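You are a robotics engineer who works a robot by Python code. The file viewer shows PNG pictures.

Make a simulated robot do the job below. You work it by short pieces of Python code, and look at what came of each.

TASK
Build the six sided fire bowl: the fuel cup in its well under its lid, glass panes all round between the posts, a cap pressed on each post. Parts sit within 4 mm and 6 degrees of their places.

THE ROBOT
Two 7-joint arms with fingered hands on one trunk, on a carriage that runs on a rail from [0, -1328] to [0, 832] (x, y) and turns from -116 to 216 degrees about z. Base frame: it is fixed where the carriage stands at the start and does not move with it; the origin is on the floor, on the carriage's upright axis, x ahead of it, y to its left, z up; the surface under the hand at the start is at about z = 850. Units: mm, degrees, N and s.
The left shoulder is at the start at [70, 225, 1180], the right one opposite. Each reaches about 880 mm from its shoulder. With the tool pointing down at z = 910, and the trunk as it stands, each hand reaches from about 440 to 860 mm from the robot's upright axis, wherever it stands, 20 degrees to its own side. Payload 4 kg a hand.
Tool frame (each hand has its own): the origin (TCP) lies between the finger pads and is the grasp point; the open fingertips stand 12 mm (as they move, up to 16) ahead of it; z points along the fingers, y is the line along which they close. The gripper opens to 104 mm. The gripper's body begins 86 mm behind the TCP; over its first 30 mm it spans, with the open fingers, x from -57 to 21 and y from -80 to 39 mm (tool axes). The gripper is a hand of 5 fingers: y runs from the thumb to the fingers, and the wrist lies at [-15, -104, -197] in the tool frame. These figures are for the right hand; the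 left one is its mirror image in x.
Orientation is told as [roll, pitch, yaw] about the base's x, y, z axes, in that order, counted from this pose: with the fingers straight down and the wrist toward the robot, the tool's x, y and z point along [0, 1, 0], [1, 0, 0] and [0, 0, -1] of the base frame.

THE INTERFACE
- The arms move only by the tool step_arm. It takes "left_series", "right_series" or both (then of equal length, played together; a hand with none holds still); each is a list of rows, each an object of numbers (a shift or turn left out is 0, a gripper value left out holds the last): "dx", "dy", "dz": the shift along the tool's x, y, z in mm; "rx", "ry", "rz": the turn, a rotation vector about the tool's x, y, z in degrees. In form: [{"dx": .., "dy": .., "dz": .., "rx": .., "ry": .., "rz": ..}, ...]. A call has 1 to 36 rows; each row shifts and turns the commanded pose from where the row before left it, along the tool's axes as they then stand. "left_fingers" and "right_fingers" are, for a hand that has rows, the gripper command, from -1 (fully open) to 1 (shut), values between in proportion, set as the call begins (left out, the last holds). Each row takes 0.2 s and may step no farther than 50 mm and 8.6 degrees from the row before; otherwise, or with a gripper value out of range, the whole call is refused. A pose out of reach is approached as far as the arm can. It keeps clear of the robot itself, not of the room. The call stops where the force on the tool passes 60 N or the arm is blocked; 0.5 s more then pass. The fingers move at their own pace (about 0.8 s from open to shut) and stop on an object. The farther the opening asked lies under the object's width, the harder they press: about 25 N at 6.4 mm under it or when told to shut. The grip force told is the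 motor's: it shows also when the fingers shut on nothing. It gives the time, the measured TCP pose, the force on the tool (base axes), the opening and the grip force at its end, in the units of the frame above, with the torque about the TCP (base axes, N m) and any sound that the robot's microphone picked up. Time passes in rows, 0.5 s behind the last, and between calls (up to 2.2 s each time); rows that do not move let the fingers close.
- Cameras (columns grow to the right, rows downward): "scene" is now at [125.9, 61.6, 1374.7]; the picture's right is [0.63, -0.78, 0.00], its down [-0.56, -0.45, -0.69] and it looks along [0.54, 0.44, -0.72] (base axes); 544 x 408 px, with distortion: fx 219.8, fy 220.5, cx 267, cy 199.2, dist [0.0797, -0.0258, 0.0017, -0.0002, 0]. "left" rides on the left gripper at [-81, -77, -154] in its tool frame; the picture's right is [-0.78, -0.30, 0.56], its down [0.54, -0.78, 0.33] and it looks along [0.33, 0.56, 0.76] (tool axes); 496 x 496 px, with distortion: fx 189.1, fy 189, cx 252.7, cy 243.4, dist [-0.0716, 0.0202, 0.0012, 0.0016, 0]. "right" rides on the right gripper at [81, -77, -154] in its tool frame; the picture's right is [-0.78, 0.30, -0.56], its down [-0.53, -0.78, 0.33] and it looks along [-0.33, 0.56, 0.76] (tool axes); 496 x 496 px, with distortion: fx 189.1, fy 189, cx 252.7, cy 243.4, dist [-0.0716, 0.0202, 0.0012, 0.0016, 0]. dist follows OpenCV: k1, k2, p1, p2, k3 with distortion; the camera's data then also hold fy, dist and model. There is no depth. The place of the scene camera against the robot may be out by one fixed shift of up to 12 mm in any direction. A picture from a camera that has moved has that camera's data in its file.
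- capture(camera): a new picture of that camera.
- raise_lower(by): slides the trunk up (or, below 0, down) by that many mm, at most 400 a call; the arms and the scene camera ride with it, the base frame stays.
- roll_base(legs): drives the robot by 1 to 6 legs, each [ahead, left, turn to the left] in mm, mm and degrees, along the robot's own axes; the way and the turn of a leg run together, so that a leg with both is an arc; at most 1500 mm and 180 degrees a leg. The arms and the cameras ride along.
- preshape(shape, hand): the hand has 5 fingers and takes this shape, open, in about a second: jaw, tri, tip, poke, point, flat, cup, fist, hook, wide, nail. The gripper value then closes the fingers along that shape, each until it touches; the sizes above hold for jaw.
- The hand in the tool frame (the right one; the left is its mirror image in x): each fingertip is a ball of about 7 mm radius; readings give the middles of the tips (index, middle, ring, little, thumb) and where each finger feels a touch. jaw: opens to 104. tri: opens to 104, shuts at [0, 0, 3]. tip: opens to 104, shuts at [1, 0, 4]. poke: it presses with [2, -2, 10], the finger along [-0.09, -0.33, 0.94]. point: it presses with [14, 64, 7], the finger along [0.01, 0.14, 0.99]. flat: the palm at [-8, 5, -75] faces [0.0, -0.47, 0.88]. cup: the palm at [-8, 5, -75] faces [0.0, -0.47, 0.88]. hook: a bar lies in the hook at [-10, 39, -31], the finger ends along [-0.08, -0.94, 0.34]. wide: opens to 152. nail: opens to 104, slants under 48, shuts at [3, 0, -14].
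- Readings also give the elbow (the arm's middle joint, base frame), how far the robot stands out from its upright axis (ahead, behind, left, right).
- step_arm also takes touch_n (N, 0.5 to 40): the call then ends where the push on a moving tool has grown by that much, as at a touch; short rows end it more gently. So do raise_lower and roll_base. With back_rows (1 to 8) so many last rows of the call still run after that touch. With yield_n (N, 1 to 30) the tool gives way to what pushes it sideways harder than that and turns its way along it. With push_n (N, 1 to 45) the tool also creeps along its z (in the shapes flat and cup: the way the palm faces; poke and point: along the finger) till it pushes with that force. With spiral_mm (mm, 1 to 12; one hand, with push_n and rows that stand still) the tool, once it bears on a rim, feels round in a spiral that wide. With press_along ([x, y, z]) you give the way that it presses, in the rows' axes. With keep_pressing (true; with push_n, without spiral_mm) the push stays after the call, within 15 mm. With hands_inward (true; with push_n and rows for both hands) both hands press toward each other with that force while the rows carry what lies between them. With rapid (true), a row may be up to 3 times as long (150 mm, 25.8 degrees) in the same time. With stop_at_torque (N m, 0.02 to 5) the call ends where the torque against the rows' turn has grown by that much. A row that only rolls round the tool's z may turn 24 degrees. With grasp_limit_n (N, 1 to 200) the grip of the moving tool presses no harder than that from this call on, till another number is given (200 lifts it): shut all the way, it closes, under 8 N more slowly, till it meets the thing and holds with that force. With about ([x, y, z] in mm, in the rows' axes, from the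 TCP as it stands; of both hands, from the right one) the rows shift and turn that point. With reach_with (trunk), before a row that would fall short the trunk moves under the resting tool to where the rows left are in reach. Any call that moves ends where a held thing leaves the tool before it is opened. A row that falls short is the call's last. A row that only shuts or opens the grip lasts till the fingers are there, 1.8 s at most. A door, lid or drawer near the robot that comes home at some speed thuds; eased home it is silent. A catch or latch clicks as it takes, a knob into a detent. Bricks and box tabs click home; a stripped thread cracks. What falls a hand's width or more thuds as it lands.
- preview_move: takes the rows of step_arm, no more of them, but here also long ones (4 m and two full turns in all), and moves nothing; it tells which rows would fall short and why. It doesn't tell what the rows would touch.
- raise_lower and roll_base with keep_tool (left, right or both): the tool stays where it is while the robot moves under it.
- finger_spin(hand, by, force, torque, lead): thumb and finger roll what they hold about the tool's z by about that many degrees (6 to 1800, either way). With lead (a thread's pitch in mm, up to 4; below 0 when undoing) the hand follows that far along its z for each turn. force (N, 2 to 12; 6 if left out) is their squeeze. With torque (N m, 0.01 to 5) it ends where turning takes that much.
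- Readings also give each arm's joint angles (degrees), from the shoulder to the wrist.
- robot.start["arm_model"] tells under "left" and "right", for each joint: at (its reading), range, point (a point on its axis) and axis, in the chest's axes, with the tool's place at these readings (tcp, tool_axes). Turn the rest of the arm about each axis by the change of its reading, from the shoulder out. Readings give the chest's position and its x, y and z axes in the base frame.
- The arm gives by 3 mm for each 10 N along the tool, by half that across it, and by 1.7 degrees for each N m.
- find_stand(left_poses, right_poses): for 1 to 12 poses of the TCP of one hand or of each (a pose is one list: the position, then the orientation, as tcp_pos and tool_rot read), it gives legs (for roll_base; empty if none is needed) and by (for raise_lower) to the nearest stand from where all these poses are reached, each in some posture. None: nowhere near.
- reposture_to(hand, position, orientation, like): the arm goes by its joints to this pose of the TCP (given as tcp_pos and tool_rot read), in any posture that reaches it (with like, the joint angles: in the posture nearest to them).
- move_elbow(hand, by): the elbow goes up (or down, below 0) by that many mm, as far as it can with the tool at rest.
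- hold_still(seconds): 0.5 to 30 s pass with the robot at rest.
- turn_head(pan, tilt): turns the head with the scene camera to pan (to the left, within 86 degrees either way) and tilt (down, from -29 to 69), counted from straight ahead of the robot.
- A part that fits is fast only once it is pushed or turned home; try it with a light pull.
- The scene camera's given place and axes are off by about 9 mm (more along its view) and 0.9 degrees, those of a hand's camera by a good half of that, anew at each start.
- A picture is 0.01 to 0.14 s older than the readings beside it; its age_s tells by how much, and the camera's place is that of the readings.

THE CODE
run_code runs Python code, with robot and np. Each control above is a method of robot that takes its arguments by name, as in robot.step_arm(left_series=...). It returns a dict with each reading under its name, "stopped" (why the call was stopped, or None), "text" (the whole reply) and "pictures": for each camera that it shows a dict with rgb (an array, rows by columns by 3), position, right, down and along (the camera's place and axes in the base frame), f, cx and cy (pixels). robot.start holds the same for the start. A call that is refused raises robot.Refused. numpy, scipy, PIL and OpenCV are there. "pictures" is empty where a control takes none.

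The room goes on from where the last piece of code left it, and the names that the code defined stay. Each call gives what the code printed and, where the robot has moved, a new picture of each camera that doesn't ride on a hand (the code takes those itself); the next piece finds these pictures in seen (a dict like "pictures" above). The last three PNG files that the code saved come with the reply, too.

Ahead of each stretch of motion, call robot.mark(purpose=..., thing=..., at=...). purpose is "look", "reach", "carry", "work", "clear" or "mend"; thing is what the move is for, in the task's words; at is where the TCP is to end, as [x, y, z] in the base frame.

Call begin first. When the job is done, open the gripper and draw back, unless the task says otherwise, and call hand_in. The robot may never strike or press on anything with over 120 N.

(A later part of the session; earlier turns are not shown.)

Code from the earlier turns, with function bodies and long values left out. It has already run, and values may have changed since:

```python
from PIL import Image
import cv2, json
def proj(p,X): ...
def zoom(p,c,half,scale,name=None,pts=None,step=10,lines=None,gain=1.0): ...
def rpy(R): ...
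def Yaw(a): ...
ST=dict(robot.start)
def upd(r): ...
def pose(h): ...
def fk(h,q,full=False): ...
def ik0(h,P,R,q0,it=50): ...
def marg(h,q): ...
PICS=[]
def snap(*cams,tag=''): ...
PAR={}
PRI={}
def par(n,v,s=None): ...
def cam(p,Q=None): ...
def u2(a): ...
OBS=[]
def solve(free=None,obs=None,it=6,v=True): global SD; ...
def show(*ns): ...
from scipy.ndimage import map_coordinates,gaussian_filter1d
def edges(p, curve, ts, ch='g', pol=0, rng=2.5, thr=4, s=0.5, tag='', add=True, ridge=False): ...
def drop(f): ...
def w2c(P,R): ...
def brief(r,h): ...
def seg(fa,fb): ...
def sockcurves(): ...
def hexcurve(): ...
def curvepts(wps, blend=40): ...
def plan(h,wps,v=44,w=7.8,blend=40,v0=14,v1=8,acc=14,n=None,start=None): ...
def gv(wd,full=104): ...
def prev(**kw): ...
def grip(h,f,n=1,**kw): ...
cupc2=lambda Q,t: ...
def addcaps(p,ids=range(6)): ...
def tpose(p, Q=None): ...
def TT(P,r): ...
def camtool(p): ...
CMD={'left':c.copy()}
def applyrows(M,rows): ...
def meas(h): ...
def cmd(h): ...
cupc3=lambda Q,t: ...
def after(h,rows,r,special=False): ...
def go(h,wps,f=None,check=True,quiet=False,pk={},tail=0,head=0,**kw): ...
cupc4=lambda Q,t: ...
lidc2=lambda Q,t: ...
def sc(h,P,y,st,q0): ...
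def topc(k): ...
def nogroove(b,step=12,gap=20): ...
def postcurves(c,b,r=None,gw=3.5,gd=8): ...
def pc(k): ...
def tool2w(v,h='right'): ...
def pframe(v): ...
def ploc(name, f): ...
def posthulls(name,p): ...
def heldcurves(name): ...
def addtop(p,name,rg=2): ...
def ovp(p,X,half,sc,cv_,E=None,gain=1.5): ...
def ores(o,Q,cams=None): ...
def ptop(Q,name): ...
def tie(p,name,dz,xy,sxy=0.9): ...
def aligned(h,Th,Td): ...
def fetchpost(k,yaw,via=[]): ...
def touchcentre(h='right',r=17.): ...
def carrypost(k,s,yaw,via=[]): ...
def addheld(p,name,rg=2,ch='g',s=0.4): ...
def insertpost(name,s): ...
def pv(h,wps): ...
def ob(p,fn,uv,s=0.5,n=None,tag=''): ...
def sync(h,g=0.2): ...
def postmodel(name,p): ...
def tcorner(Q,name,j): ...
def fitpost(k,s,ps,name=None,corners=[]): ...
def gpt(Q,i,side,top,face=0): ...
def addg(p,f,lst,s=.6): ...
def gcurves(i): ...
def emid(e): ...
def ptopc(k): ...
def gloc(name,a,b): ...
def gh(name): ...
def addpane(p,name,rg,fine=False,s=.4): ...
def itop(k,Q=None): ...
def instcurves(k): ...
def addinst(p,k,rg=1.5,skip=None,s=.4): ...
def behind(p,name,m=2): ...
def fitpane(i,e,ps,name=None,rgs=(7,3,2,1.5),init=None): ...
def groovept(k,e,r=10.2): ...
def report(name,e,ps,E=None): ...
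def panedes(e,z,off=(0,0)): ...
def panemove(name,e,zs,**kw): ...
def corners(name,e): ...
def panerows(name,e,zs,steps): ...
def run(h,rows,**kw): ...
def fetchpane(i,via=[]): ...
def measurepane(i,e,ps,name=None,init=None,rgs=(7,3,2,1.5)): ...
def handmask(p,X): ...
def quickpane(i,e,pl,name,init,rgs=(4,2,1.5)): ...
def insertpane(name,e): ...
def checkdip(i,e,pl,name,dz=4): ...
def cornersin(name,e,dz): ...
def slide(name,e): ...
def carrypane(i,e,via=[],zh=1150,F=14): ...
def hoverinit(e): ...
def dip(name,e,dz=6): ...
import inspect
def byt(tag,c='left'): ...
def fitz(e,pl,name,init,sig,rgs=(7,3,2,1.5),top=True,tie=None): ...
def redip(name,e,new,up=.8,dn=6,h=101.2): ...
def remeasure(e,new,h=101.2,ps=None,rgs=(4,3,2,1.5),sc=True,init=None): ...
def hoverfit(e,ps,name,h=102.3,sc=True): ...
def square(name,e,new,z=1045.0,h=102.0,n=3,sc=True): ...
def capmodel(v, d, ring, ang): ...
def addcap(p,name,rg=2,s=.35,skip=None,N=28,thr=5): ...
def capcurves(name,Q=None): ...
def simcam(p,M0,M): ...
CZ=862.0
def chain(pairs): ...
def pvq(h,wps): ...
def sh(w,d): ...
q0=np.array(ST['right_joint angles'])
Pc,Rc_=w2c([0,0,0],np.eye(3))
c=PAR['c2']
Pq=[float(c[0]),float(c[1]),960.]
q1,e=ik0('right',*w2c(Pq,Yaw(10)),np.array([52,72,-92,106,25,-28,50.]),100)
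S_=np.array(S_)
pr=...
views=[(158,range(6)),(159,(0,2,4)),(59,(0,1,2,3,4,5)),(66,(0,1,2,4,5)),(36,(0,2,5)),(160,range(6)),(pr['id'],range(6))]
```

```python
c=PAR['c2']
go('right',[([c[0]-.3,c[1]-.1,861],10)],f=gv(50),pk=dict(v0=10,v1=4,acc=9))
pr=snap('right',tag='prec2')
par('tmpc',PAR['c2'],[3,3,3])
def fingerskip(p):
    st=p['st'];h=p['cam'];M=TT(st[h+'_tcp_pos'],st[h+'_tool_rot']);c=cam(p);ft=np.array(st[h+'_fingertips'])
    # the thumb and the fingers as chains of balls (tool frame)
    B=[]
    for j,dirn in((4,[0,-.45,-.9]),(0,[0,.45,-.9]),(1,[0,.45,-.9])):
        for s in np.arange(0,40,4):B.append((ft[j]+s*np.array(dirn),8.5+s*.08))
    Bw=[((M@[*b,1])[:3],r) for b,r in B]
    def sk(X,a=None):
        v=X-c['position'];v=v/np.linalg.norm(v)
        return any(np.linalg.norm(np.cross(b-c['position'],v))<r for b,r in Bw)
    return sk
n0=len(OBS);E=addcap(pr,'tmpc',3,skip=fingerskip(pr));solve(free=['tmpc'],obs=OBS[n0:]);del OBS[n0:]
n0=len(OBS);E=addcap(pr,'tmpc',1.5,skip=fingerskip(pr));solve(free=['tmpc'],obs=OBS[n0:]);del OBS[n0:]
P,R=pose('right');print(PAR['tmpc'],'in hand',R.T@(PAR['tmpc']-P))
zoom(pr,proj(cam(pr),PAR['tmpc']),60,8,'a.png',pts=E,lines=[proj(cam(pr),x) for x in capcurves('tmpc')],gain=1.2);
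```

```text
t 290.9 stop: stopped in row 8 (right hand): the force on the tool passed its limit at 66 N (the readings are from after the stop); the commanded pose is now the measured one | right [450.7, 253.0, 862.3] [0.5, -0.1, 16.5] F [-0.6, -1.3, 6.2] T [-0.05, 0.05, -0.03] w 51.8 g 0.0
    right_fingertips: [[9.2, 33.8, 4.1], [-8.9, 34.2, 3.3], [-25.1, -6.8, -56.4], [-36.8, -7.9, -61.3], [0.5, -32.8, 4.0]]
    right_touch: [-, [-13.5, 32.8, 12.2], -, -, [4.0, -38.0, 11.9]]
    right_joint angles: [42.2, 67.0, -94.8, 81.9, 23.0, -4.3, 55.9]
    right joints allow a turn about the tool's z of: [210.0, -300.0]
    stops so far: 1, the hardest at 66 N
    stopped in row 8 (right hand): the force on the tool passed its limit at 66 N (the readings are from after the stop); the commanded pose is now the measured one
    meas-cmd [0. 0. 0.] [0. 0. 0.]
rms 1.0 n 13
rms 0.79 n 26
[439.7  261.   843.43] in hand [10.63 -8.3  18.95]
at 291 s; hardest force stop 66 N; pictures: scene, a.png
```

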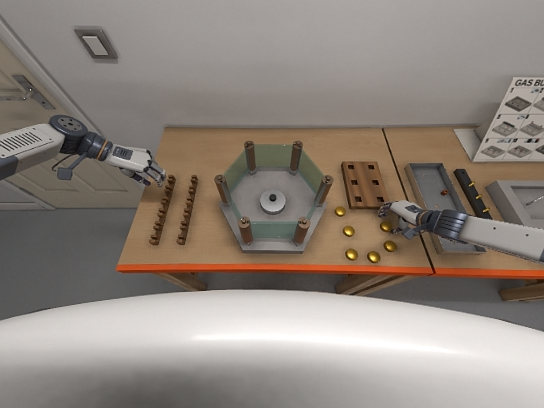

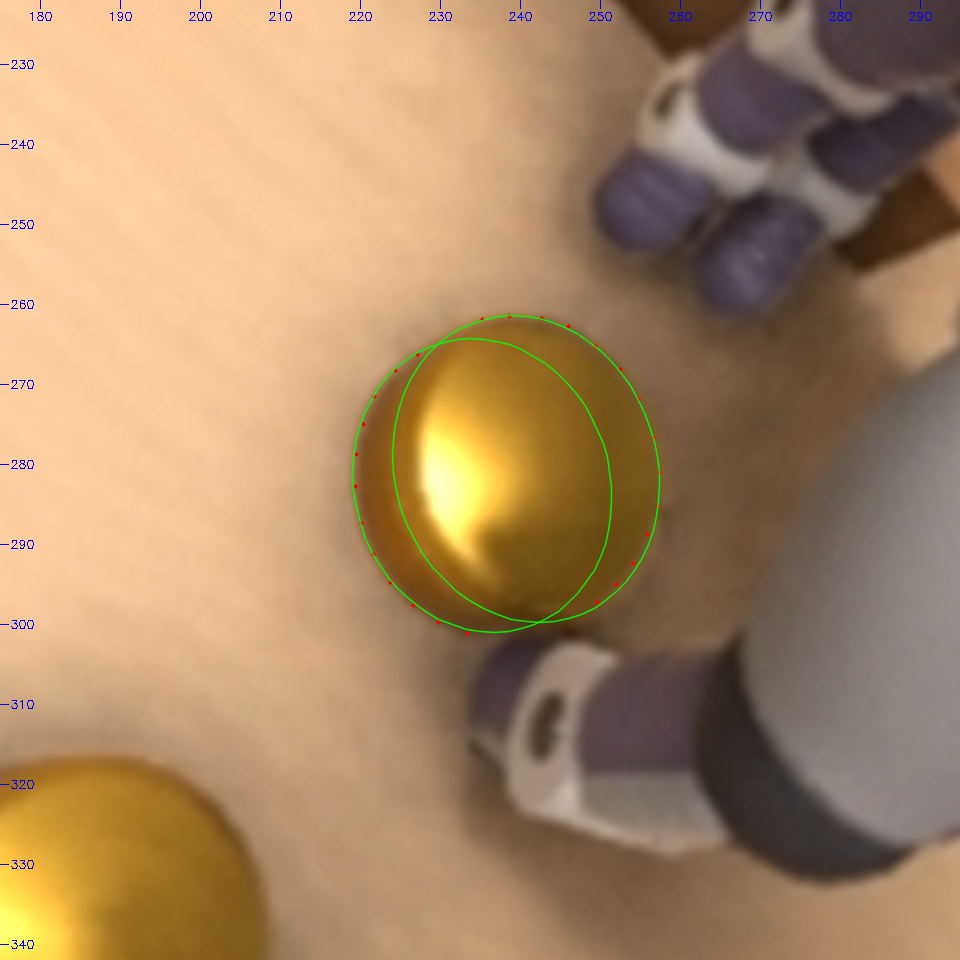

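```python
psn=snap('scene',tag='bump')
for i in(0,1,2,3,4,5):
    par('t%d'%i,PAR['c%d'%i],[5,5,.2] if i==2 else [.5,.5,.2])
for rg in(4,2,1.5):
    n0=len(OBS)
    for i in range(6):
        addcap(pr,'t%d'%i,rg,skip=fingerskip(pr));addcap(psn,'t%d'%i,min(rg,2))
    solve(free=['t%d'%i for i in range(6)]+['n%d'%pr['id'],'n%d'%psn['id']],obs=OBS[n0:]);del OBS[n0:]
for i in range(6):print(i,PAR['t%d'%i],PAR['t%d'%i]-PAR['c%d'%i])
print(PAR['n%d'%pr['id']]);print({k:v for k,v in ST.items() if 'elbow' in k})
def nullfam(h,P,R,q0,n=14,st=8):
    q,e=ik0(h,*w2c(P,R),q0,100);out=[];Pc,Rc_=w2c([0,0,0],np.eye(3))
    for sg in(1,-1):
        qq=q.copy();pv_=None;L=[]
        for i in range(n):
            p,r,ax,pt=fk(h,qq,True);L.append((qq.copy(),Rc_.T@(pt[3]-Pc)));J=np.vstack([np.cross(ax,p-pt).T/300,ax.T]);v=np.linalg.svd(J)[2][-1]
            if pv_ is None:v=v*sg*np.sign(v[2])
            elif v@pv_<0:v=-v
            pv_=v;qq,e=ik0(h,*w2c(P,R),qq+st*v,6)
        out=L[::-1] if sg==1 else out+L[1:]
    return out
for q,el in nullfam('right',[433,259,865],Yaw(10),np.array(ST['right_joint angles']),n=12,st=12):print(q.round(),el.round(),marg('right',q).min().round())
Image.fromarray(np.asarray(pr['rgb'])).resize((992,992),Image.LANCZOS).save('a.png')
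```

```text
rms 1.04 n 301
rms 0.77 n 313
rms 0.62 n 311
0 [368.38 266.96 849.69] [-0.19 -0.29  0.09]
1 [330.64 329.66 849.8 ] [-0.36 -0.09 -0.04]
2 [439.59 261.7  849.68] [ 6.73  1.97 -0.12]
3 [337.82 400.08 849.71] [-0.15  0.13 -0.06]
4 [420.37 394.22 849.9 ] [-0.02  0.06 -0.1 ]
5 [498.07 411.61 850.35] [ 0.28  0.24 -0.02]
[ 0.52  0.43  3.83 -0.01 -0.18 -0.03]
{'left_elbow': [253.0, 1178.8, 1339.3], 'right_elbow': [166.5, 144.7, 1310.6]}
[-12.  36.   1.  89.  48. -41. -18.] [  25.  250. 1150.] 54.0
[-12.  42.  -6.  89.  49. -37. -12.] [  31.  225. 1169.] 54.0
[-11.  48. -13.  89.  49. -32.  -5.] [  39.  204. 1189.] 55.0
[ -9.  52. -20.  89.  48. -28.   2.] [  50.  186. 1208.] 55.0
[ -6.  56. -27.  89.  46. -25.   9.] [  62.  173. 1225.] 55.0
[ -2.  60. -34.  89.  43. -22.  16.] [  73.  163. 1240.] 55.0
[  2.  62. -41.  89.  40. -20.  24.] [  84.  156. 1252.] 55.0
[  6.  64. -48.  89.  36. -18.  31.] [  94.  151. 1263.] 55.0
[ 11.  66. -55.  89.  32. -16.  38.] [ 103.  148. 1272.] 55.0
[ 16.  67. -61.  89.  27. -15.  45.] [ 112.  145. 1280.] 55.0
[ 20.  68. -68.  89.  22. -14.  53.] [ 120.  143. 1287.] 55.0
[ 25.  68. -74.  89.  16. -14.  60.] [ 128.  142. 1294.] 55.0
[ 29.  69. -80.  89.  11. -13.  68.] [ 135.  141. 1300.] 55.0
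[ 34.  69. -86.  89.   5. -13.  75.] [ 142.  140. 1305.] 55.0
[ 38.  69. -92.  89.  -1. -13.  83.] [ 149.  140. 1311.] 55.0
[ 43.  69. -98.  89.  -6. -13.  90.] [ 156.  140. 1316.] 49.0
[  47.   69. -104.   89.  -12.  -13.   98.] [ 164.  141. 1321.] 43.0
[  52.   68. -110.   89.  -17.  -14.  105.] [ 172.  142. 1327.] 37.0
[  56.   67. -116.   89.  -23.  -15.  113.] [ 181.  143. 1332.] 31.0
[  61.   66. -122.   89.  -28.  -16.  120.] [ 190.  145. 1338.] 25.0
[  65.   65. -129.   89.  -33.  -17.  128.] [ 201.  148. 1344.] 18.0
[  70.   63. -136.   89.  -37.  -18.  135.] [ 213.  152. 1350.] 11.0
[  74.   61. -142.   89.  -41.  -20.  142.] [ 226.  158. 1357.] 5.0
at 291 s; pictures: a.png
```

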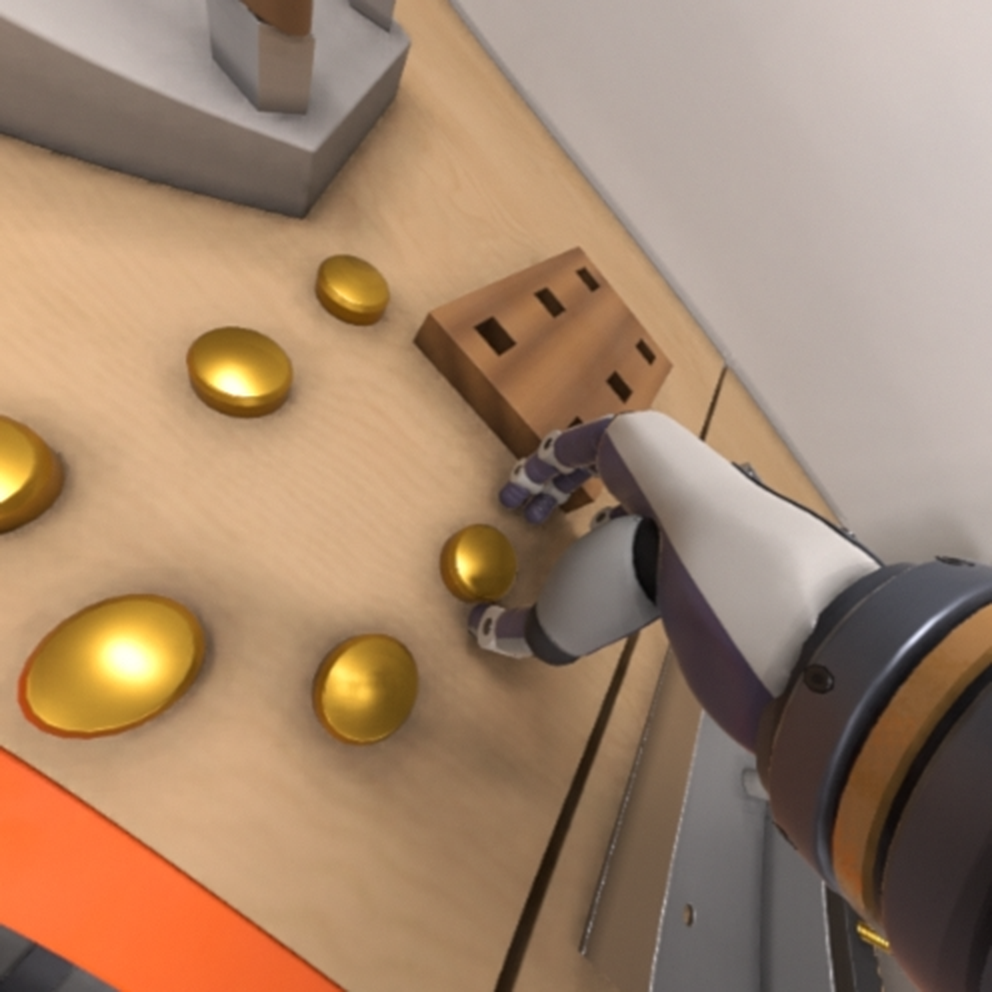

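```python
print(ST.get('text'))
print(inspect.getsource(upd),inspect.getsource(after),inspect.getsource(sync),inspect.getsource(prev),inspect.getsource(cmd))
print(CMD['right'])
p,r=fk('right',np.array(ST['right_joint angles']))[:2];Pc,Rc_=w2c([0,0,0],np.eye(3));print(Rc_.T@(p-Pc),rpy(Rc_.T@r))
```

```text
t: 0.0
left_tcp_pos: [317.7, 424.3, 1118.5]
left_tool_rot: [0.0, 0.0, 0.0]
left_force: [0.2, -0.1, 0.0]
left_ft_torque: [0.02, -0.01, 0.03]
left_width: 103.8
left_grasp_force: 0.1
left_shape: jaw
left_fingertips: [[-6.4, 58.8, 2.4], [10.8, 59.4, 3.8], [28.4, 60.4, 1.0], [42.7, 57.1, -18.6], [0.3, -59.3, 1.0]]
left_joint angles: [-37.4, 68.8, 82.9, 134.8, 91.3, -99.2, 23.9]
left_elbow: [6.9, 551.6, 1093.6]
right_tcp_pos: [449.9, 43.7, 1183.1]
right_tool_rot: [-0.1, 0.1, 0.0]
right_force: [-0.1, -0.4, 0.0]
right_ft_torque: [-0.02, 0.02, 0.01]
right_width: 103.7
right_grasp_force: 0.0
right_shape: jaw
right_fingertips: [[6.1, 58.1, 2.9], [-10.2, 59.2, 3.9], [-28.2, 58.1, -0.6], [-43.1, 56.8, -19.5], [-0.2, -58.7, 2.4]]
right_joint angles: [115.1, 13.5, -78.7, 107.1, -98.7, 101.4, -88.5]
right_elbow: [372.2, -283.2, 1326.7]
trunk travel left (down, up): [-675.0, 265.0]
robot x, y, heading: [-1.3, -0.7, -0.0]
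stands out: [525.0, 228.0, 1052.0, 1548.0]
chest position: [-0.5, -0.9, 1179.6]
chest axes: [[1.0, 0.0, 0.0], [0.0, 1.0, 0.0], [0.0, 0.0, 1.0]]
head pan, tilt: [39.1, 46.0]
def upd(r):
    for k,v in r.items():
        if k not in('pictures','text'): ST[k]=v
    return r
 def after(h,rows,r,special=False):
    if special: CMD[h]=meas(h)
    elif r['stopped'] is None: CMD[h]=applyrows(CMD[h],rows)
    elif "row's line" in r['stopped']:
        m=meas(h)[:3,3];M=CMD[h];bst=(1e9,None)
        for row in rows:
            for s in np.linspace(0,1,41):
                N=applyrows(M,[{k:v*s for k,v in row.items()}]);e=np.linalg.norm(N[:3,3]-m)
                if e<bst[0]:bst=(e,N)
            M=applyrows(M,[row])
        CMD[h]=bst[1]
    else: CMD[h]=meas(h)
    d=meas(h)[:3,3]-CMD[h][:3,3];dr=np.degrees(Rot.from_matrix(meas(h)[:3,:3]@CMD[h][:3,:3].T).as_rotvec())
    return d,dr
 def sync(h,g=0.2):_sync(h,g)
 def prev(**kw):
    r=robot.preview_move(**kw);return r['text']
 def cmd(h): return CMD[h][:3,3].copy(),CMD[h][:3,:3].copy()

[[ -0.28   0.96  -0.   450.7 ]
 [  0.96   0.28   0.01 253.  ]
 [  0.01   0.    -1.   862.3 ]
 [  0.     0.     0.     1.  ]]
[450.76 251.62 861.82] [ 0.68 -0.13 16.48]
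at 291 s; pictures: none, as the robot has not moved
```

```python
PAR['c2'][:2]=PAR['t2'][:2];c=PAR['c2'];CZ=863.2
robot.mark(purpose='mend',thing='cap',at=[float(c[0]),float(c[1]),CZ])
P,R=cmd('right');tg=c[:2]-PAR['n%d'%pr['id']][:2]
go('right',[([P[0]-1,P[1],866],16.5),([tg[0],tg[1],866],16.5),([tg[0],tg[1],CZ],16.5)],pk=dict(v0=3,v1=3,acc=2,blend=2),touch_n=5)
pr=snap('right',tag='prec2b')
def capinhand(p,name,init,sig,rgs=(3,1.5)):
    par(name,init,sig)
    for rg in rgs:
        n0=len(OBS);E=addcap(p,name,rg,skip=fingerskip(p));solve(free=[name],obs=OBS[n0:],v=False);del OBS[n0:]
    st=p['st'];P=np.array(st['right_tcp_pos']);R=TT(P,st['right_tool_rot'])[:3,:3];print(name,PAR[name],'in hand',R.T@(PAR[name][:3]-P));return E
E=capinhand(pr,'tmpc',PAR['c2'],[3,3,.5])
zoom(pr,proj(cam(pr),PAR['tmpc']),60,8,'a.png',pts=E,lines=[proj(cam(pr),x) for x in capcurves('tmpc')],gain=1.2);
```

```text
t 292.5 stop: None | right [440.5, 259.2, 862.6] [0.2, 0.1, 16.5] F [0.0, 0.0, -0.7] T [0.01, -0.03, 0.0] w 52.2 g 0.1
    right_fingertips: [[9.2, 33.8, 4.1], [-9.4, 32.8, 3.6], [-25.1, -6.8, -56.4], [-36.8, -7.9, -61.3], [0.2, -34.2, 3.0]]
    right_joint angles: [36.9, 68.3, -88.9, 85.2, 19.7, -6.9, 56.6]
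    right joints allow a turn about the tool's z of: [220.0, -290.0]
    stops so far: 1, the hardest at 66 N
    meas-cmd [ 1.43 -2.07 -0.6 ] [ 0.16  0.15 -0.  ]
tmpc [438.18 262.18 849.51] in hand [ 3.47 -1.35 13.1 ]
at 293 s; pictures: scene, a.png
```

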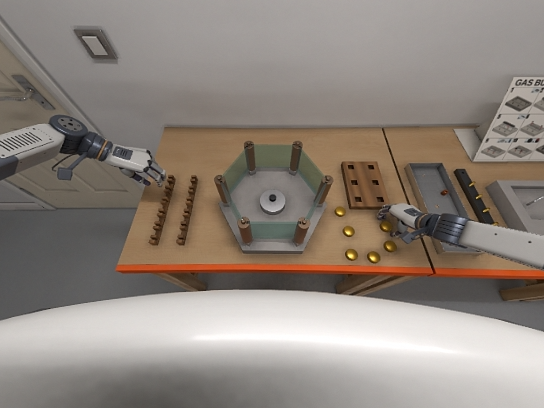

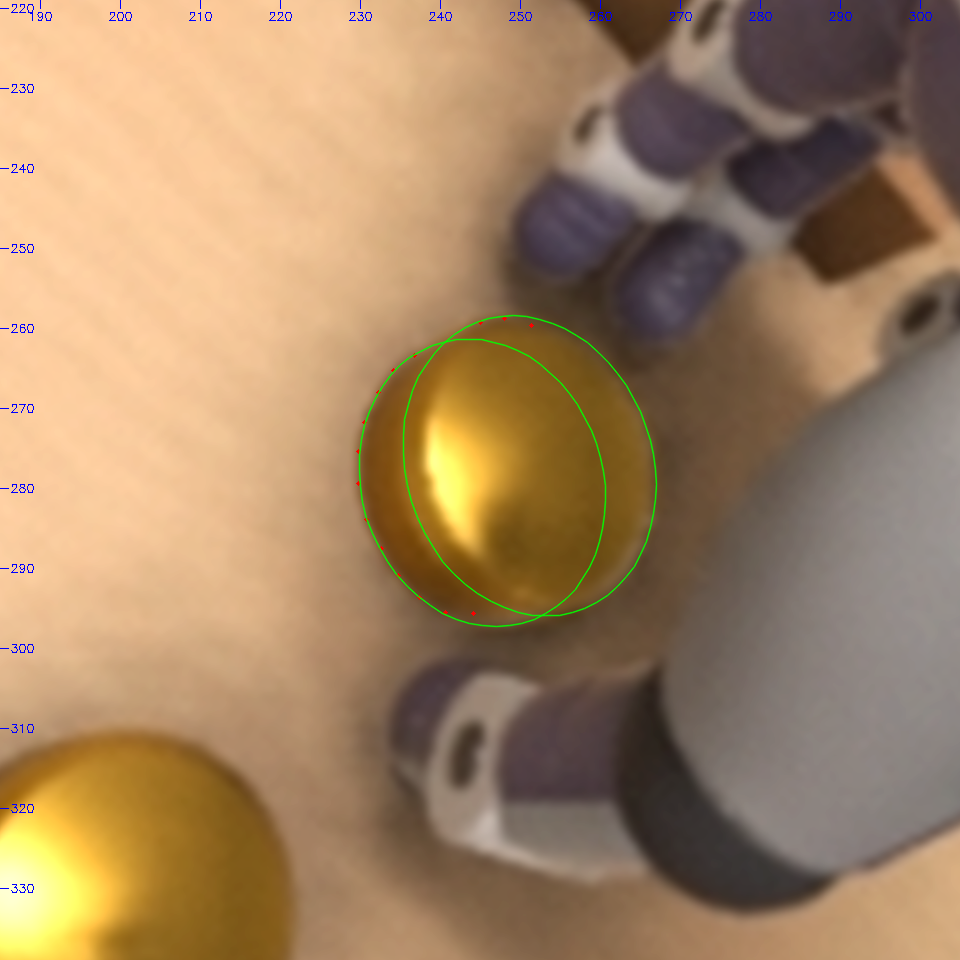

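```python
def addcap(p,name,rg=2,s=.35,skip=None,N=32,thr=2.2):
    c=cam(p);ring=np.repeat(np.arange(4),180);ang=np.tile(np.radians(np.arange(180)*2.),4)
    X=capmodel(PAR[name],PAR['capd'],ring,ang);U=proj(c,X);cen=U.mean(0);C=np.cov((U-cen).T);w,V=np.linalg.eigh(C)
    I=np.asarray(p['rgb']).astype(float);d=np.arange(-rg-2,rg+2.01,.1);K=[];uv=[];nn=[]
    for th in np.arange(N)*2*np.pi/N:
        n=V@(np.array([np.cos(th),np.sin(th)])/np.sqrt(w));n/=np.linalg.norm(n);t=np.array([-n[1],n[0]]);j=np.argmax(U@n);a=U[j]
        if not(5<a[0]<I.shape[1]-6 and 5<a[1]<I.shape[0]-6):continue
        if skip is not None and skip(X[j],a):continue
        col=np.stack([np.mean([map_coordinates(I[...,k],[a[1]+d*n[1]+e*t[1],a[0]+d*n[0]+e*t[0]],order=1) for e in(-1,0,1)],0) for k in range(3)],1)
        g=gaussian_filter1d(col[:,2]-.17*col[:,0],7,order=1)*10;i=20+np.argmax(g[20:-20])
        if g[i]<thr or i in(20,len(d)-21):continue
        ci=col[i-20:i-12].mean(0);co=col[i+12:i+21].mean(0)
        if ci[2]>.36*ci[0]+6 or co[2]<.33*co[0]:continue
        K.append(j);uv.append(a+d[i]*n);nn.append(n)
    if K:
        K=np.array(K);ob(p,lambda Q,r_=ring[K],a_=ang[K]:capmodel(Q[name],Q['capd'],r_,a_),uv,s,nn,name)
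    return np.array(uv).reshape(-1,2)
E=capinhand(pr,'tmpc',PAR['c2'],[3,3,.5]);print(len(E))
P,R=pose('right');d=R.T@(PAR['tmpc']-P)
robot.mark(purpose='reach',thing='cap',at=[float(PAR['tmpc'][0]),float(PAR['tmpc'][1]),CZ])
run('right',[dict(dx=float(np.clip(d[0],-3,3)),dy=float(np.clip(d[1],-2,2)))])
grip('right',1.0,grasp_limit_n=200)
pr=snap('right',tag='gripc2');E=capinhand(pr,'tmpc',PAR['tmpc'],[3,3,.5])
zoom(pr,proj(cam(pr),PAR['tmpc']),40,12,'a.png',pts=E,lines=[proj(cam(pr),x) for x in capcurves('tmpc')],gain=1.2);
```

```text
tmpc [438.25 262.   849.03] in hand [ 3.28 -1.34 13.59]
21
t 293.1 stop: None | right [438.0, 261.9, 863.6] [0.2, 0.1, 16.5] F [0.4, -0.4, 0.4] T [-0.01, -0.01, -0.01] w 52.2 g 0.1
    right_fingertips: [[9.2, 33.8, 4.1], [-9.4, 32.8, 3.6], [-25.1, -6.8, -56.4], [-36.8, -7.9, -61.3], [0.2, -34.2, 3.0]]
    right_joint angles: [35.8, 68.3, -87.6, 85.9, 19.1, -7.6, 56.9]
    right joints allow a turn about the tool's z of: [220.0, -290.0]
    stops so far: 1, the hardest at 66 N
    meas-cmd [ 1.07 -1.86  0.4 ] [ 0.16  0.15 -0.  ]
t 294.6 stop: None | right [438.2, 261.6, 863.4] [0.2, 0.1, 16.5] F [0.4, 1.2, 0.8] T [-0.01, 0.02, -0.01] w 28.2 g 23.5
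    right_mean force: [0.14, -0.12, 0.01]
    right_fingertips: [[8.9, 19.7, 4.2], [-9.8, 22.1, 3.0], [-25.0, -6.7, -61.5], [-36.3, -8.1, -66.1], [0.0, -22.2, 2.4]]
    right_touch: [[7.4, 16.4, 2.1], [-8.4, 17.8, 1.9], -, -, [-1.2, -17.5, 0.3]]
    right_joint angles: [35.8, 68.3, -87.6, 85.9, 19.1, -7.5, 56.9]
    right joints allow a turn about the tool's z of: [220.0, -290.0]
    stops so far: 1, the hardest at 66 N
tmpc [438.81 262.37 848.2 ] in hand [ 0.51  0.83 15.2 ]
at 295 s; pictures: scene, a.png
```

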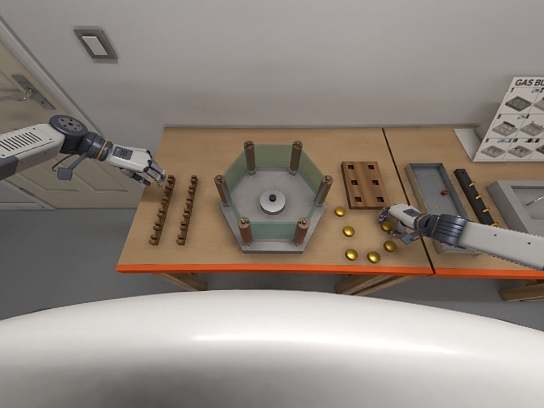

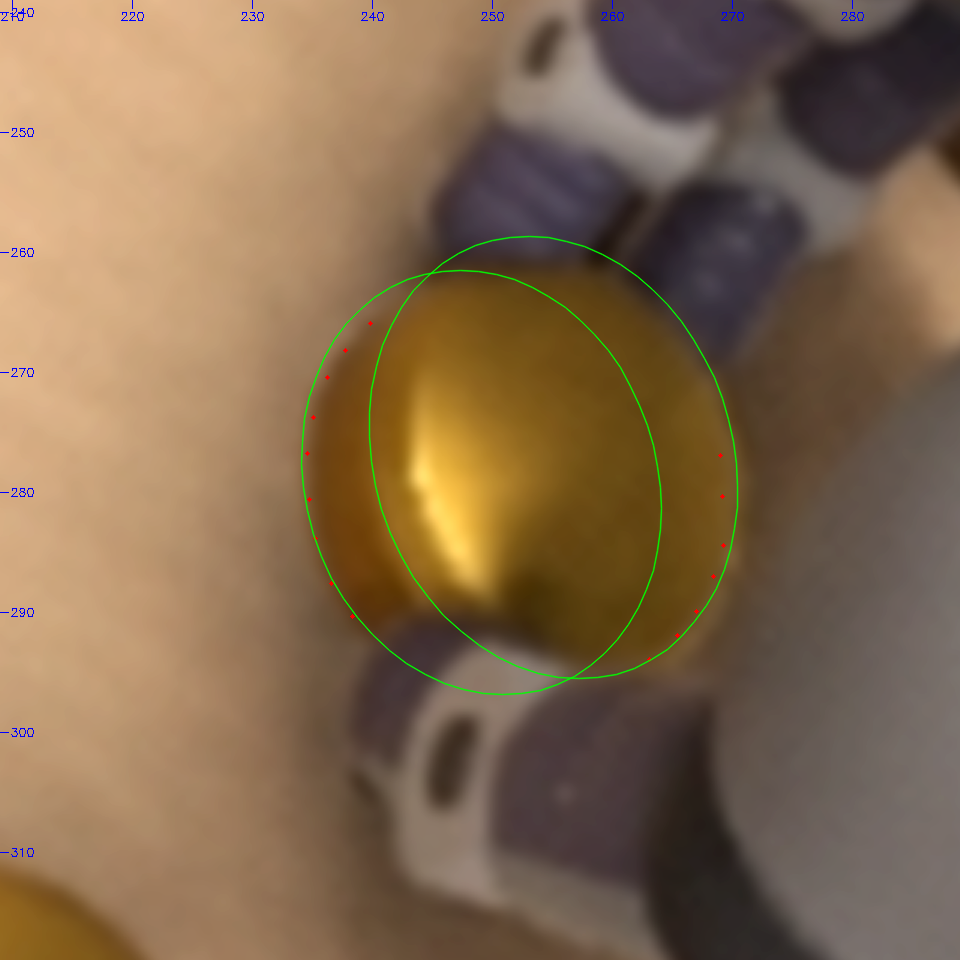

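```python
pa,pb,pc=byt('prec2','right'),byt('prec2b','right'),byt('gripc2','right')
for i in range(6):par('t%d'%i,[*PAR['c%d'%i][:2],850],[.5,.5,.3] if i!=2 else [2,2,.3])
par('t6',[439,262,850],[3,3,.3]);PRI['capd']=(np.array([18,14.]),np.array([2,2.]))
for p_ in(pa,pb,pc):
    drop(lambda o:o[0] is p_)
    if 'n%d'%p_['id'] in PAR:par('n%d'%p_['id'],np.zeros(6),[.8,.8,.8,.13,.13,.13])
for rg in(3,2,1.5):
    n0=len(OBS);E={}
    for p_ in(pa,pb,pc):
        for i in range(6):
            nm='t6' if(p_ is pc and i==2) else 't%d'%i;E[p_['id'],i]=addcap(p_,nm,rg,skip=fingerskip(p_))
    solve(free=['capd','t6']+['t%d'%i for i in range(6)]+['n%d'%p_['id'] for p_ in(pa,pb,pc)],obs=OBS[n0:]);del OBS[n0:]
show('capd','t2','t6',*['n%d'%p_['id'] for p_ in(pa,pb,pc)])
P,R=pose('right');print('in hand',R.T@(PAR['t6']-P-PAR['n%d'%pc['id']][:3]))
def tipcircle(ft):
    A=np.array(ft)[[0,1,4],:2];M=np.c_[2*A,np.ones(3)];s=np.linalg.solve(M,(A**2).sum(1));return s[:2],np.sqrt(s[2]+s[:2]@s[:2])
print(tipcircle(ST['right_fingertips']))
sel=[(pa,'t2',2),(pb,'t2',2),(pc,'t6',2),(pc,'t0',0),(pc,'t4',4),(pc,'t5',5)]
ims=[zoom(a,proj(cam(a),PAR[n]+[0,0,6]),30,8,gain=1.3,pts=E[a['id'],i],lines=[proj(cam(a),x) for x in capcurves(n)]) for a,n,i in sel]
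Image.fromarray(np.vstack([np.hstack(ims[j:j+3]) for j in(0,3)])).save('a.png')
```

```text
rms 1.02 n 391
rms 0.79 n 506
rms 0.76 n 505
capd [18.42 13.87] +- [0.05 0.15]
t2 [439.44 262.72 849.03] +- [0.31 0.29 0.26]
t6 [440.58 261.51 849.65] +- [0.37 0.34 0.29]
n165 [ 0.91  0.88  1.97 -0.04 -0.15  0.03] +- [0.31 0.31 0.34 0.08 0.08 0.07]
n167 [ 0.28  0.78  1.02 -0.13 -0.17  0.01] +- [0.3  0.31 0.34 0.08 0.08 0.07]
n168 [ 1.37  0.24  1.89 -0.08 -0.22 -0.12] +- [0.3  0.32 0.34 0.09 0.08 0.07]
in hand [-0.67  0.9  15.64]
(array([-3.09,  0.35]), np.float64(22.761352511741332))
at 295 s; pictures: a.png
```

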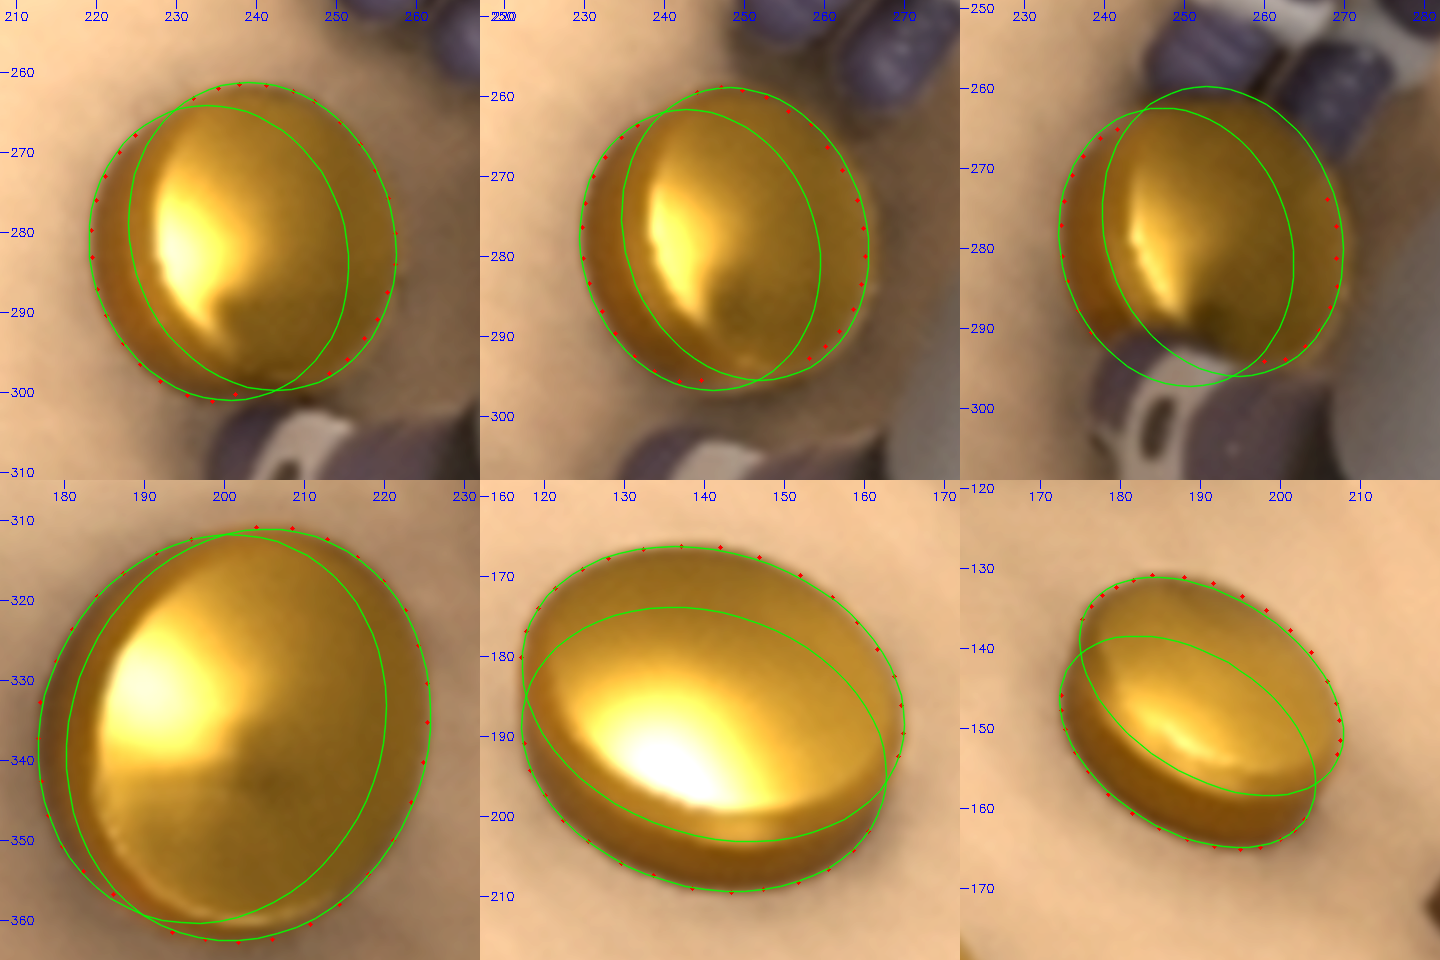

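```python
CCH=2.0
def carrycap(k,yaw,off=(-1,.7),zh=1073):
    P,R=cmd('right');y0=rpy(R)[2];t=itop(k);q=t-Yaw(yaw)@[off[0],off[1],0]
    s=np.clip((415-P[1])/(q[1]-P[1]),.0,1);mid=P+s*(q-P)
    robot.mark(purpose='carry',thing='cap',at=[float(q[0]),float(q[1]),1056.5])
    go('right',[([P[0],P[1],P[2]+60],y0),([mid[0],min(mid[1],415),1100],y0+(yaw-y0)*.3),([q[0],q[1],1100],yaw),([q[0],q[1],zh],yaw)],pk=dict(blend=[40,50,20],v0=8,acc=11,v1=5));sync('right')
    return snap('right','scene','left',tag='hoverc%d'%k)
ps=carrycap(0,25)
P,R=pose('right');par('h0',[*(P+R@[-1,.7,14]),0,0],[2,2,1,3,3])
def capviews(ps,name,k,E=None,fn='a.png'):
    cv_=capcurves(name)+instcurves(k);x=PAR[name][:3]
    ims=[zoom(p,proj(cam(p),x),h,s,gain=g,lines=[proj(cam(p),c_) for c_ in cv_],pts=None if E is None else E[p['id']]) for p,h,s,g in zip(ps,((40,40),(14,20),(14,20)),(9,18,18),(1.3,1.2,1.5))]
    Image.fromarray(np.hstack(ims)).save(fn)
capviews(ps,'h0',0)
Image.fromarray(np.asarray(ps[0]['rgb'])).resize((992,992),Image.LANCZOS).save('b.png')
```

```text
t 299.2 stop: None | right [651.4, 745.5, 1074.2] [-0.3, -0.2, 25.0] F [0.4, 0.3, -0.6] T [-0.01, 0.0, 0.01] w 27.2 g 25.0
    right_fingertips: [[9.2, 19.4, 4.1], [-9.5, 20.5, 3.4], [-25.3, -4.2, -64.4], [-36.5, -6.6, -70.1], [-0.3, -22.7, 2.3]]
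    right_touch: [[7.5, 16.4, 2.6], [-8.4, 17.5, 2.6], -, -, [-1.2, -18.4, 1.3]]
    right_joint angles: [72.9, 7.7, -90.3, 68.2, 48.6, -53.1, 46.6]
    right joints allow a turn about the tool's z of: [70.0, -70.0]
    stops so far: 1, the hardest at 66 N
    meas-cmd [-0.18 -1.63  1.2 ] [-0.19 -0.31 -0.  ]
at 299 s; pictures: scene, a.png, b.png
```

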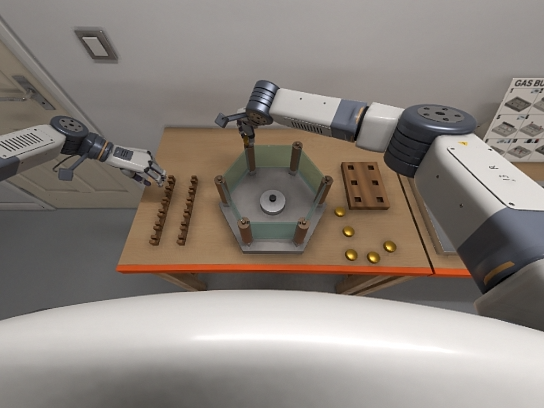

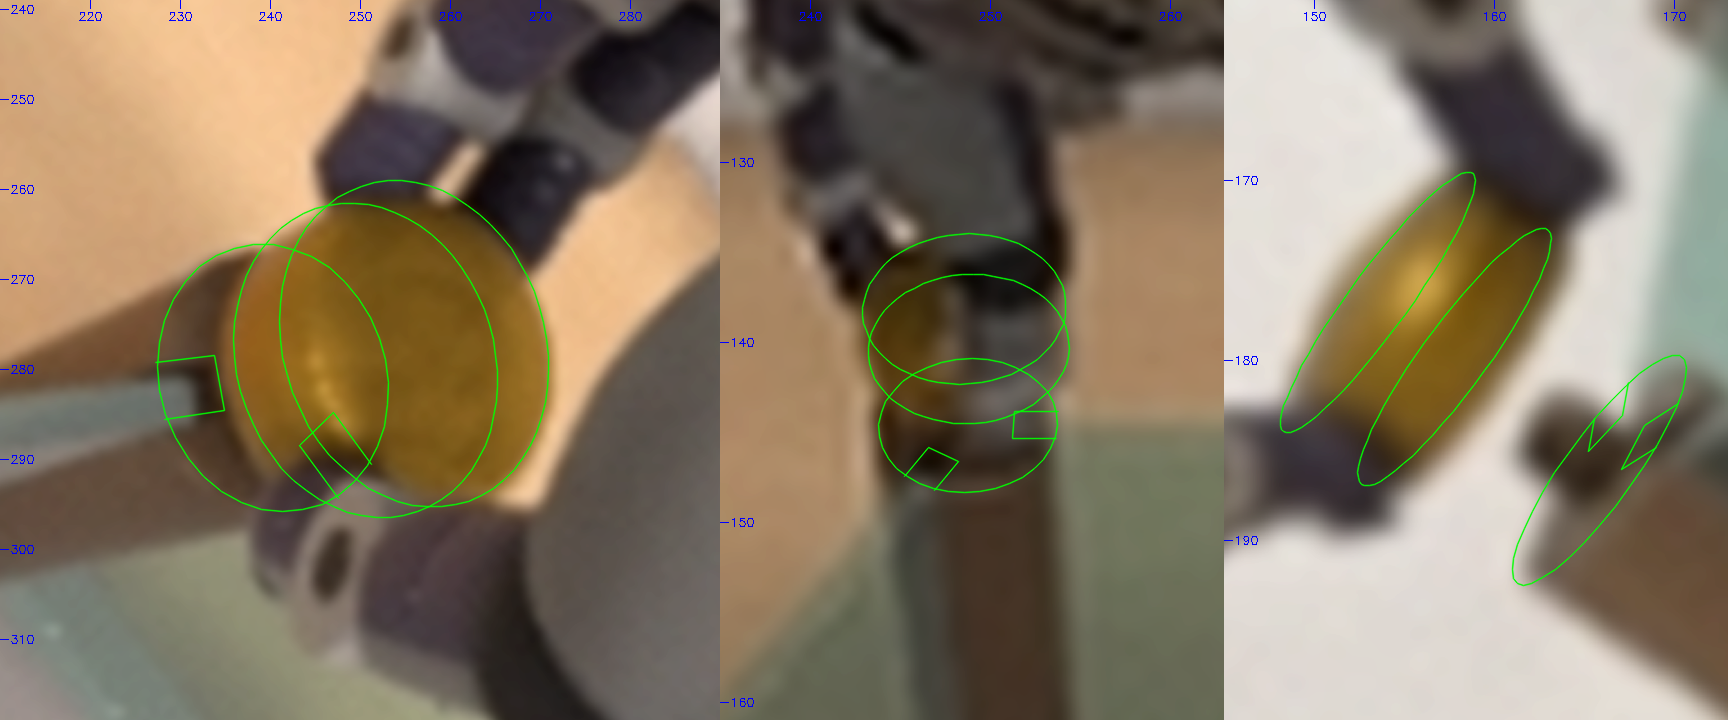

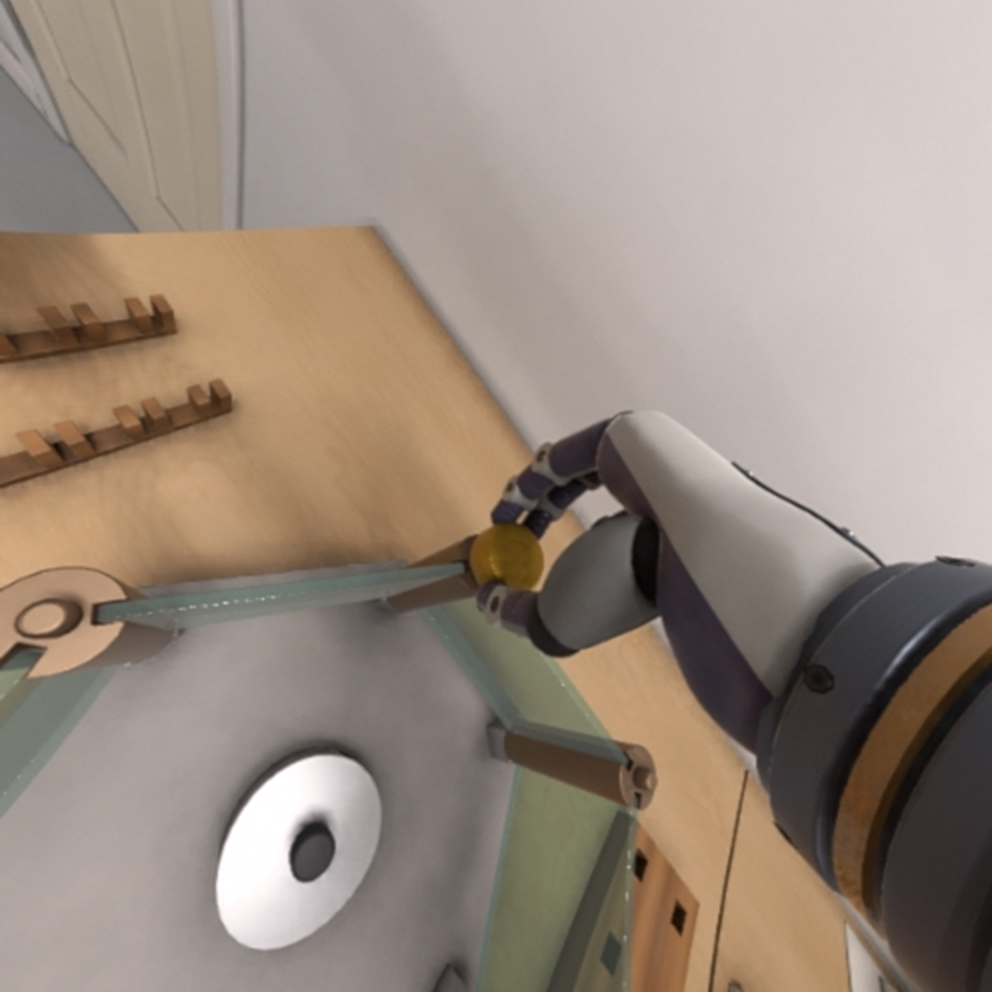

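```python
def occl(p,name,handP):
    # hides points behind the held cap or the right hand's fingers, in any camera
    st=p['st'];M=TT(st['right_tcp_pos'],st['right_tool_rot']);c=cam(p);ft=np.array(st['right_fingertips']);B=[]
    for j,dirn in((4,[0,-.45,-.9]),(0,[0,.45,-.9]),(1,[0,.45,-.9])):
        for s in np.arange(0,60,4):B.append(((M@[*(ft[j]+s*np.array(dirn)),1])[:3],8.5+s*.12))
    C0=np.array([b for b,r in B])-c['position'];Rr=np.array([r for b,r in B])
    def fing(X,a=None):
        v=X-c['position'];v=v/np.linalg.norm(v);return bool((np.linalg.norm(np.cross(C0,v),axis=1)<Rr).any())
    if name is None:H=None
    else:
        ring=np.repeat(np.arange(4),36);ang=np.tile(np.radians(np.arange(36)*10.),4);H=cv2.convexHull(proj(c,capmodel(PAR[name],PAR['capd'],ring,ang)).astype(np.float32))
    HC=[cv2.convexHull(proj(c,capmodel(itop(j),PAR['capd'],np.repeat(np.arange(4),36),np.tile(np.radians(np.arange(36)*10.),4))).astype(np.float32)) for j in CAPPED if (itop(j)-c['position'])@c['along']>30]
    def post(X):
        v=X-c['position']
        if v@c['along']<.55*np.linalg.norm(v):return True
        u=proj(c,X);u=(float(u[0]),float(u[1]))
        if fing(X) or (H is not None and cv2.pointPolygonTest(H,u,True)>-1.8) or any(cv2.pointPolygonTest(h,u,True)>-1.8 for h in HC):return True
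        return bool(handmask(p,X[None])[0]) if p['cam']!='scene' and p['cam']=='left' else (p['cam']=='right' and u[0]>272 and 200<u[1]<330+(u[0]-272)*.3)
    return fing,post
CAPPED=[]
def addpin(p,k,rg=1.5,skip=None,s=.35):
    c=cam(p);d=c['position']-itop(k);az=np.degrees(np.arctan2(d[1],d[0]));out=[]
    for sg in(1,-1):
        ln=lambda Q,t,a=az+sg*90:itop(k,Q)+np.outer(t,[0,0,1])+Q['pinr'][0]*u2(a)
        t=np.array([3.5,5,6.5]);t=t[[not skip(x) for x in ln(PAR,t)]]
        if len(t):out+=list(edges(p,ln,t,'g',0,rg,8,s,'pin%d'%k))
    return np.array(out).reshape(-1,2)
par('pinr',[5.5],[.5])
def capfit(k,ps,name,init,sig=(2,2,1.2,2.5,2.5),rgs=(3,2,1.3),nl=None):
    par(name,init,sig);pr,psn,pl=ps
    for j in range(6):PRI['ip%d'%j]=(PAR['ip%d'%j]*.7,np.array([.5,.5,.5]))
    par('n%d'%pr['id'],np.zeros(6),[1.5,1.5,2,.2,.2,.2])
    if NL is None:par('n%d'%pl['id'],np.zeros(6),[1.5,1.5,1.5,.3,.3,.3])
    else:par('n%d'%pl['id'],NL,[.7,.7,.7,.1,.1,.1])
    for rg in rgs:
        n0=len(OBS);E={psn['id']:None}
        for p in(pr,pl):
            fing,post=occl(p,name,None);a=[addcap(p,name,rg if p is pr else min(rg,2),skip=fing)]
            for j in range(6):
                v=itop(j)-cam(p)['position']
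                if p is pr and (np.linalg.norm(v)>330 or v@cam(p)['along']<.6*np.linalg.norm(v)):continue
                a.append(addinst(p,j,min(rg,2.5) if p is pr else min(rg,1.8),post,s=.4 if j==k else .6))
                if p is pl and j not in CAPPED:a.append(addpin(p,j,min(rg,1.5),post))
            E[p['id']]=np.vstack(a)
        solve(v=rg==rgs[-1],free=[name,'pinr','n%d'%pr['id'],'n%d'%pl['id']]+['ip%d'%j for j in range(6)],obs=OBS[n0:]);del OBS[n0:]
    show(name,'n%d'%pr['id'],'n%d'%pl['id'],'ip%d'%k,'pinr');d=PAR[name][:3]-itop(k);print('cap - post top',d)
    st=pr['st'];M=TT(st['right_tcp_pos'],st['right_tool_rot']);print('in hand',M[:3,:3].T@(PAR[name][:3]-M[:3,3]-PAR['n%d'%pr['id']][:3]),tipcircle(st['right_fingertips']))
    cv_=capcurves(name)+instcurves(k);x=PAR[name][:3]
    ims=[zoom(p,proj(cam(p),x),h,s,gain=g,lines=[proj(cam(p),c_) for c_ in cv_],pts=E[p['id']]) for p,h,s,g in zip((pr,pl),((45,40),(20,20)),(9,18),(1.3,1.4))]
    Image.fromarray(np.hstack(ims)).save('a.png');return d,E
NL=None
P,R=pose('right');d,E=capfit(0,ps,'h0',[*(P+R@[-1,.2,14]),0,0])
pl=ps[2];zoom(pl,(210,140),(75,75),7,'b.png',gain=1.5,pts=E[pl['id']],lines=[proj(cam(pl),x) for j in range(6) for x in instcurves(j)]);
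```

```text
rms 0.57 n 285
h0 [ 652.47  744.32 1060.7     0.54    1.23] +- [0.54 0.47 0.31 0.96 0.98]
n169 [ 0.41 -0.1   0.38  0.04  0.04  0.23] +- [0.74 0.72 0.71 0.14 0.15 0.14]
n171 [-0.43  1.22  1.15 -0.13  0.03  0.04] +- [0.75 0.63 0.58 0.07 0.06 0.08]
ip0 [-0.24 -0.04  0.  ] +- [0.37 0.4  0.5 ]
pinr [5.53] +- [0.13]
cap - post top [-0.4  -2.06 18.24]
in hand [-1.18  0.1  13.89] (array([-1.34, -0.34]), np.float64(22.381710823337052))
at 299 s; pictures: a.png, b.png
```

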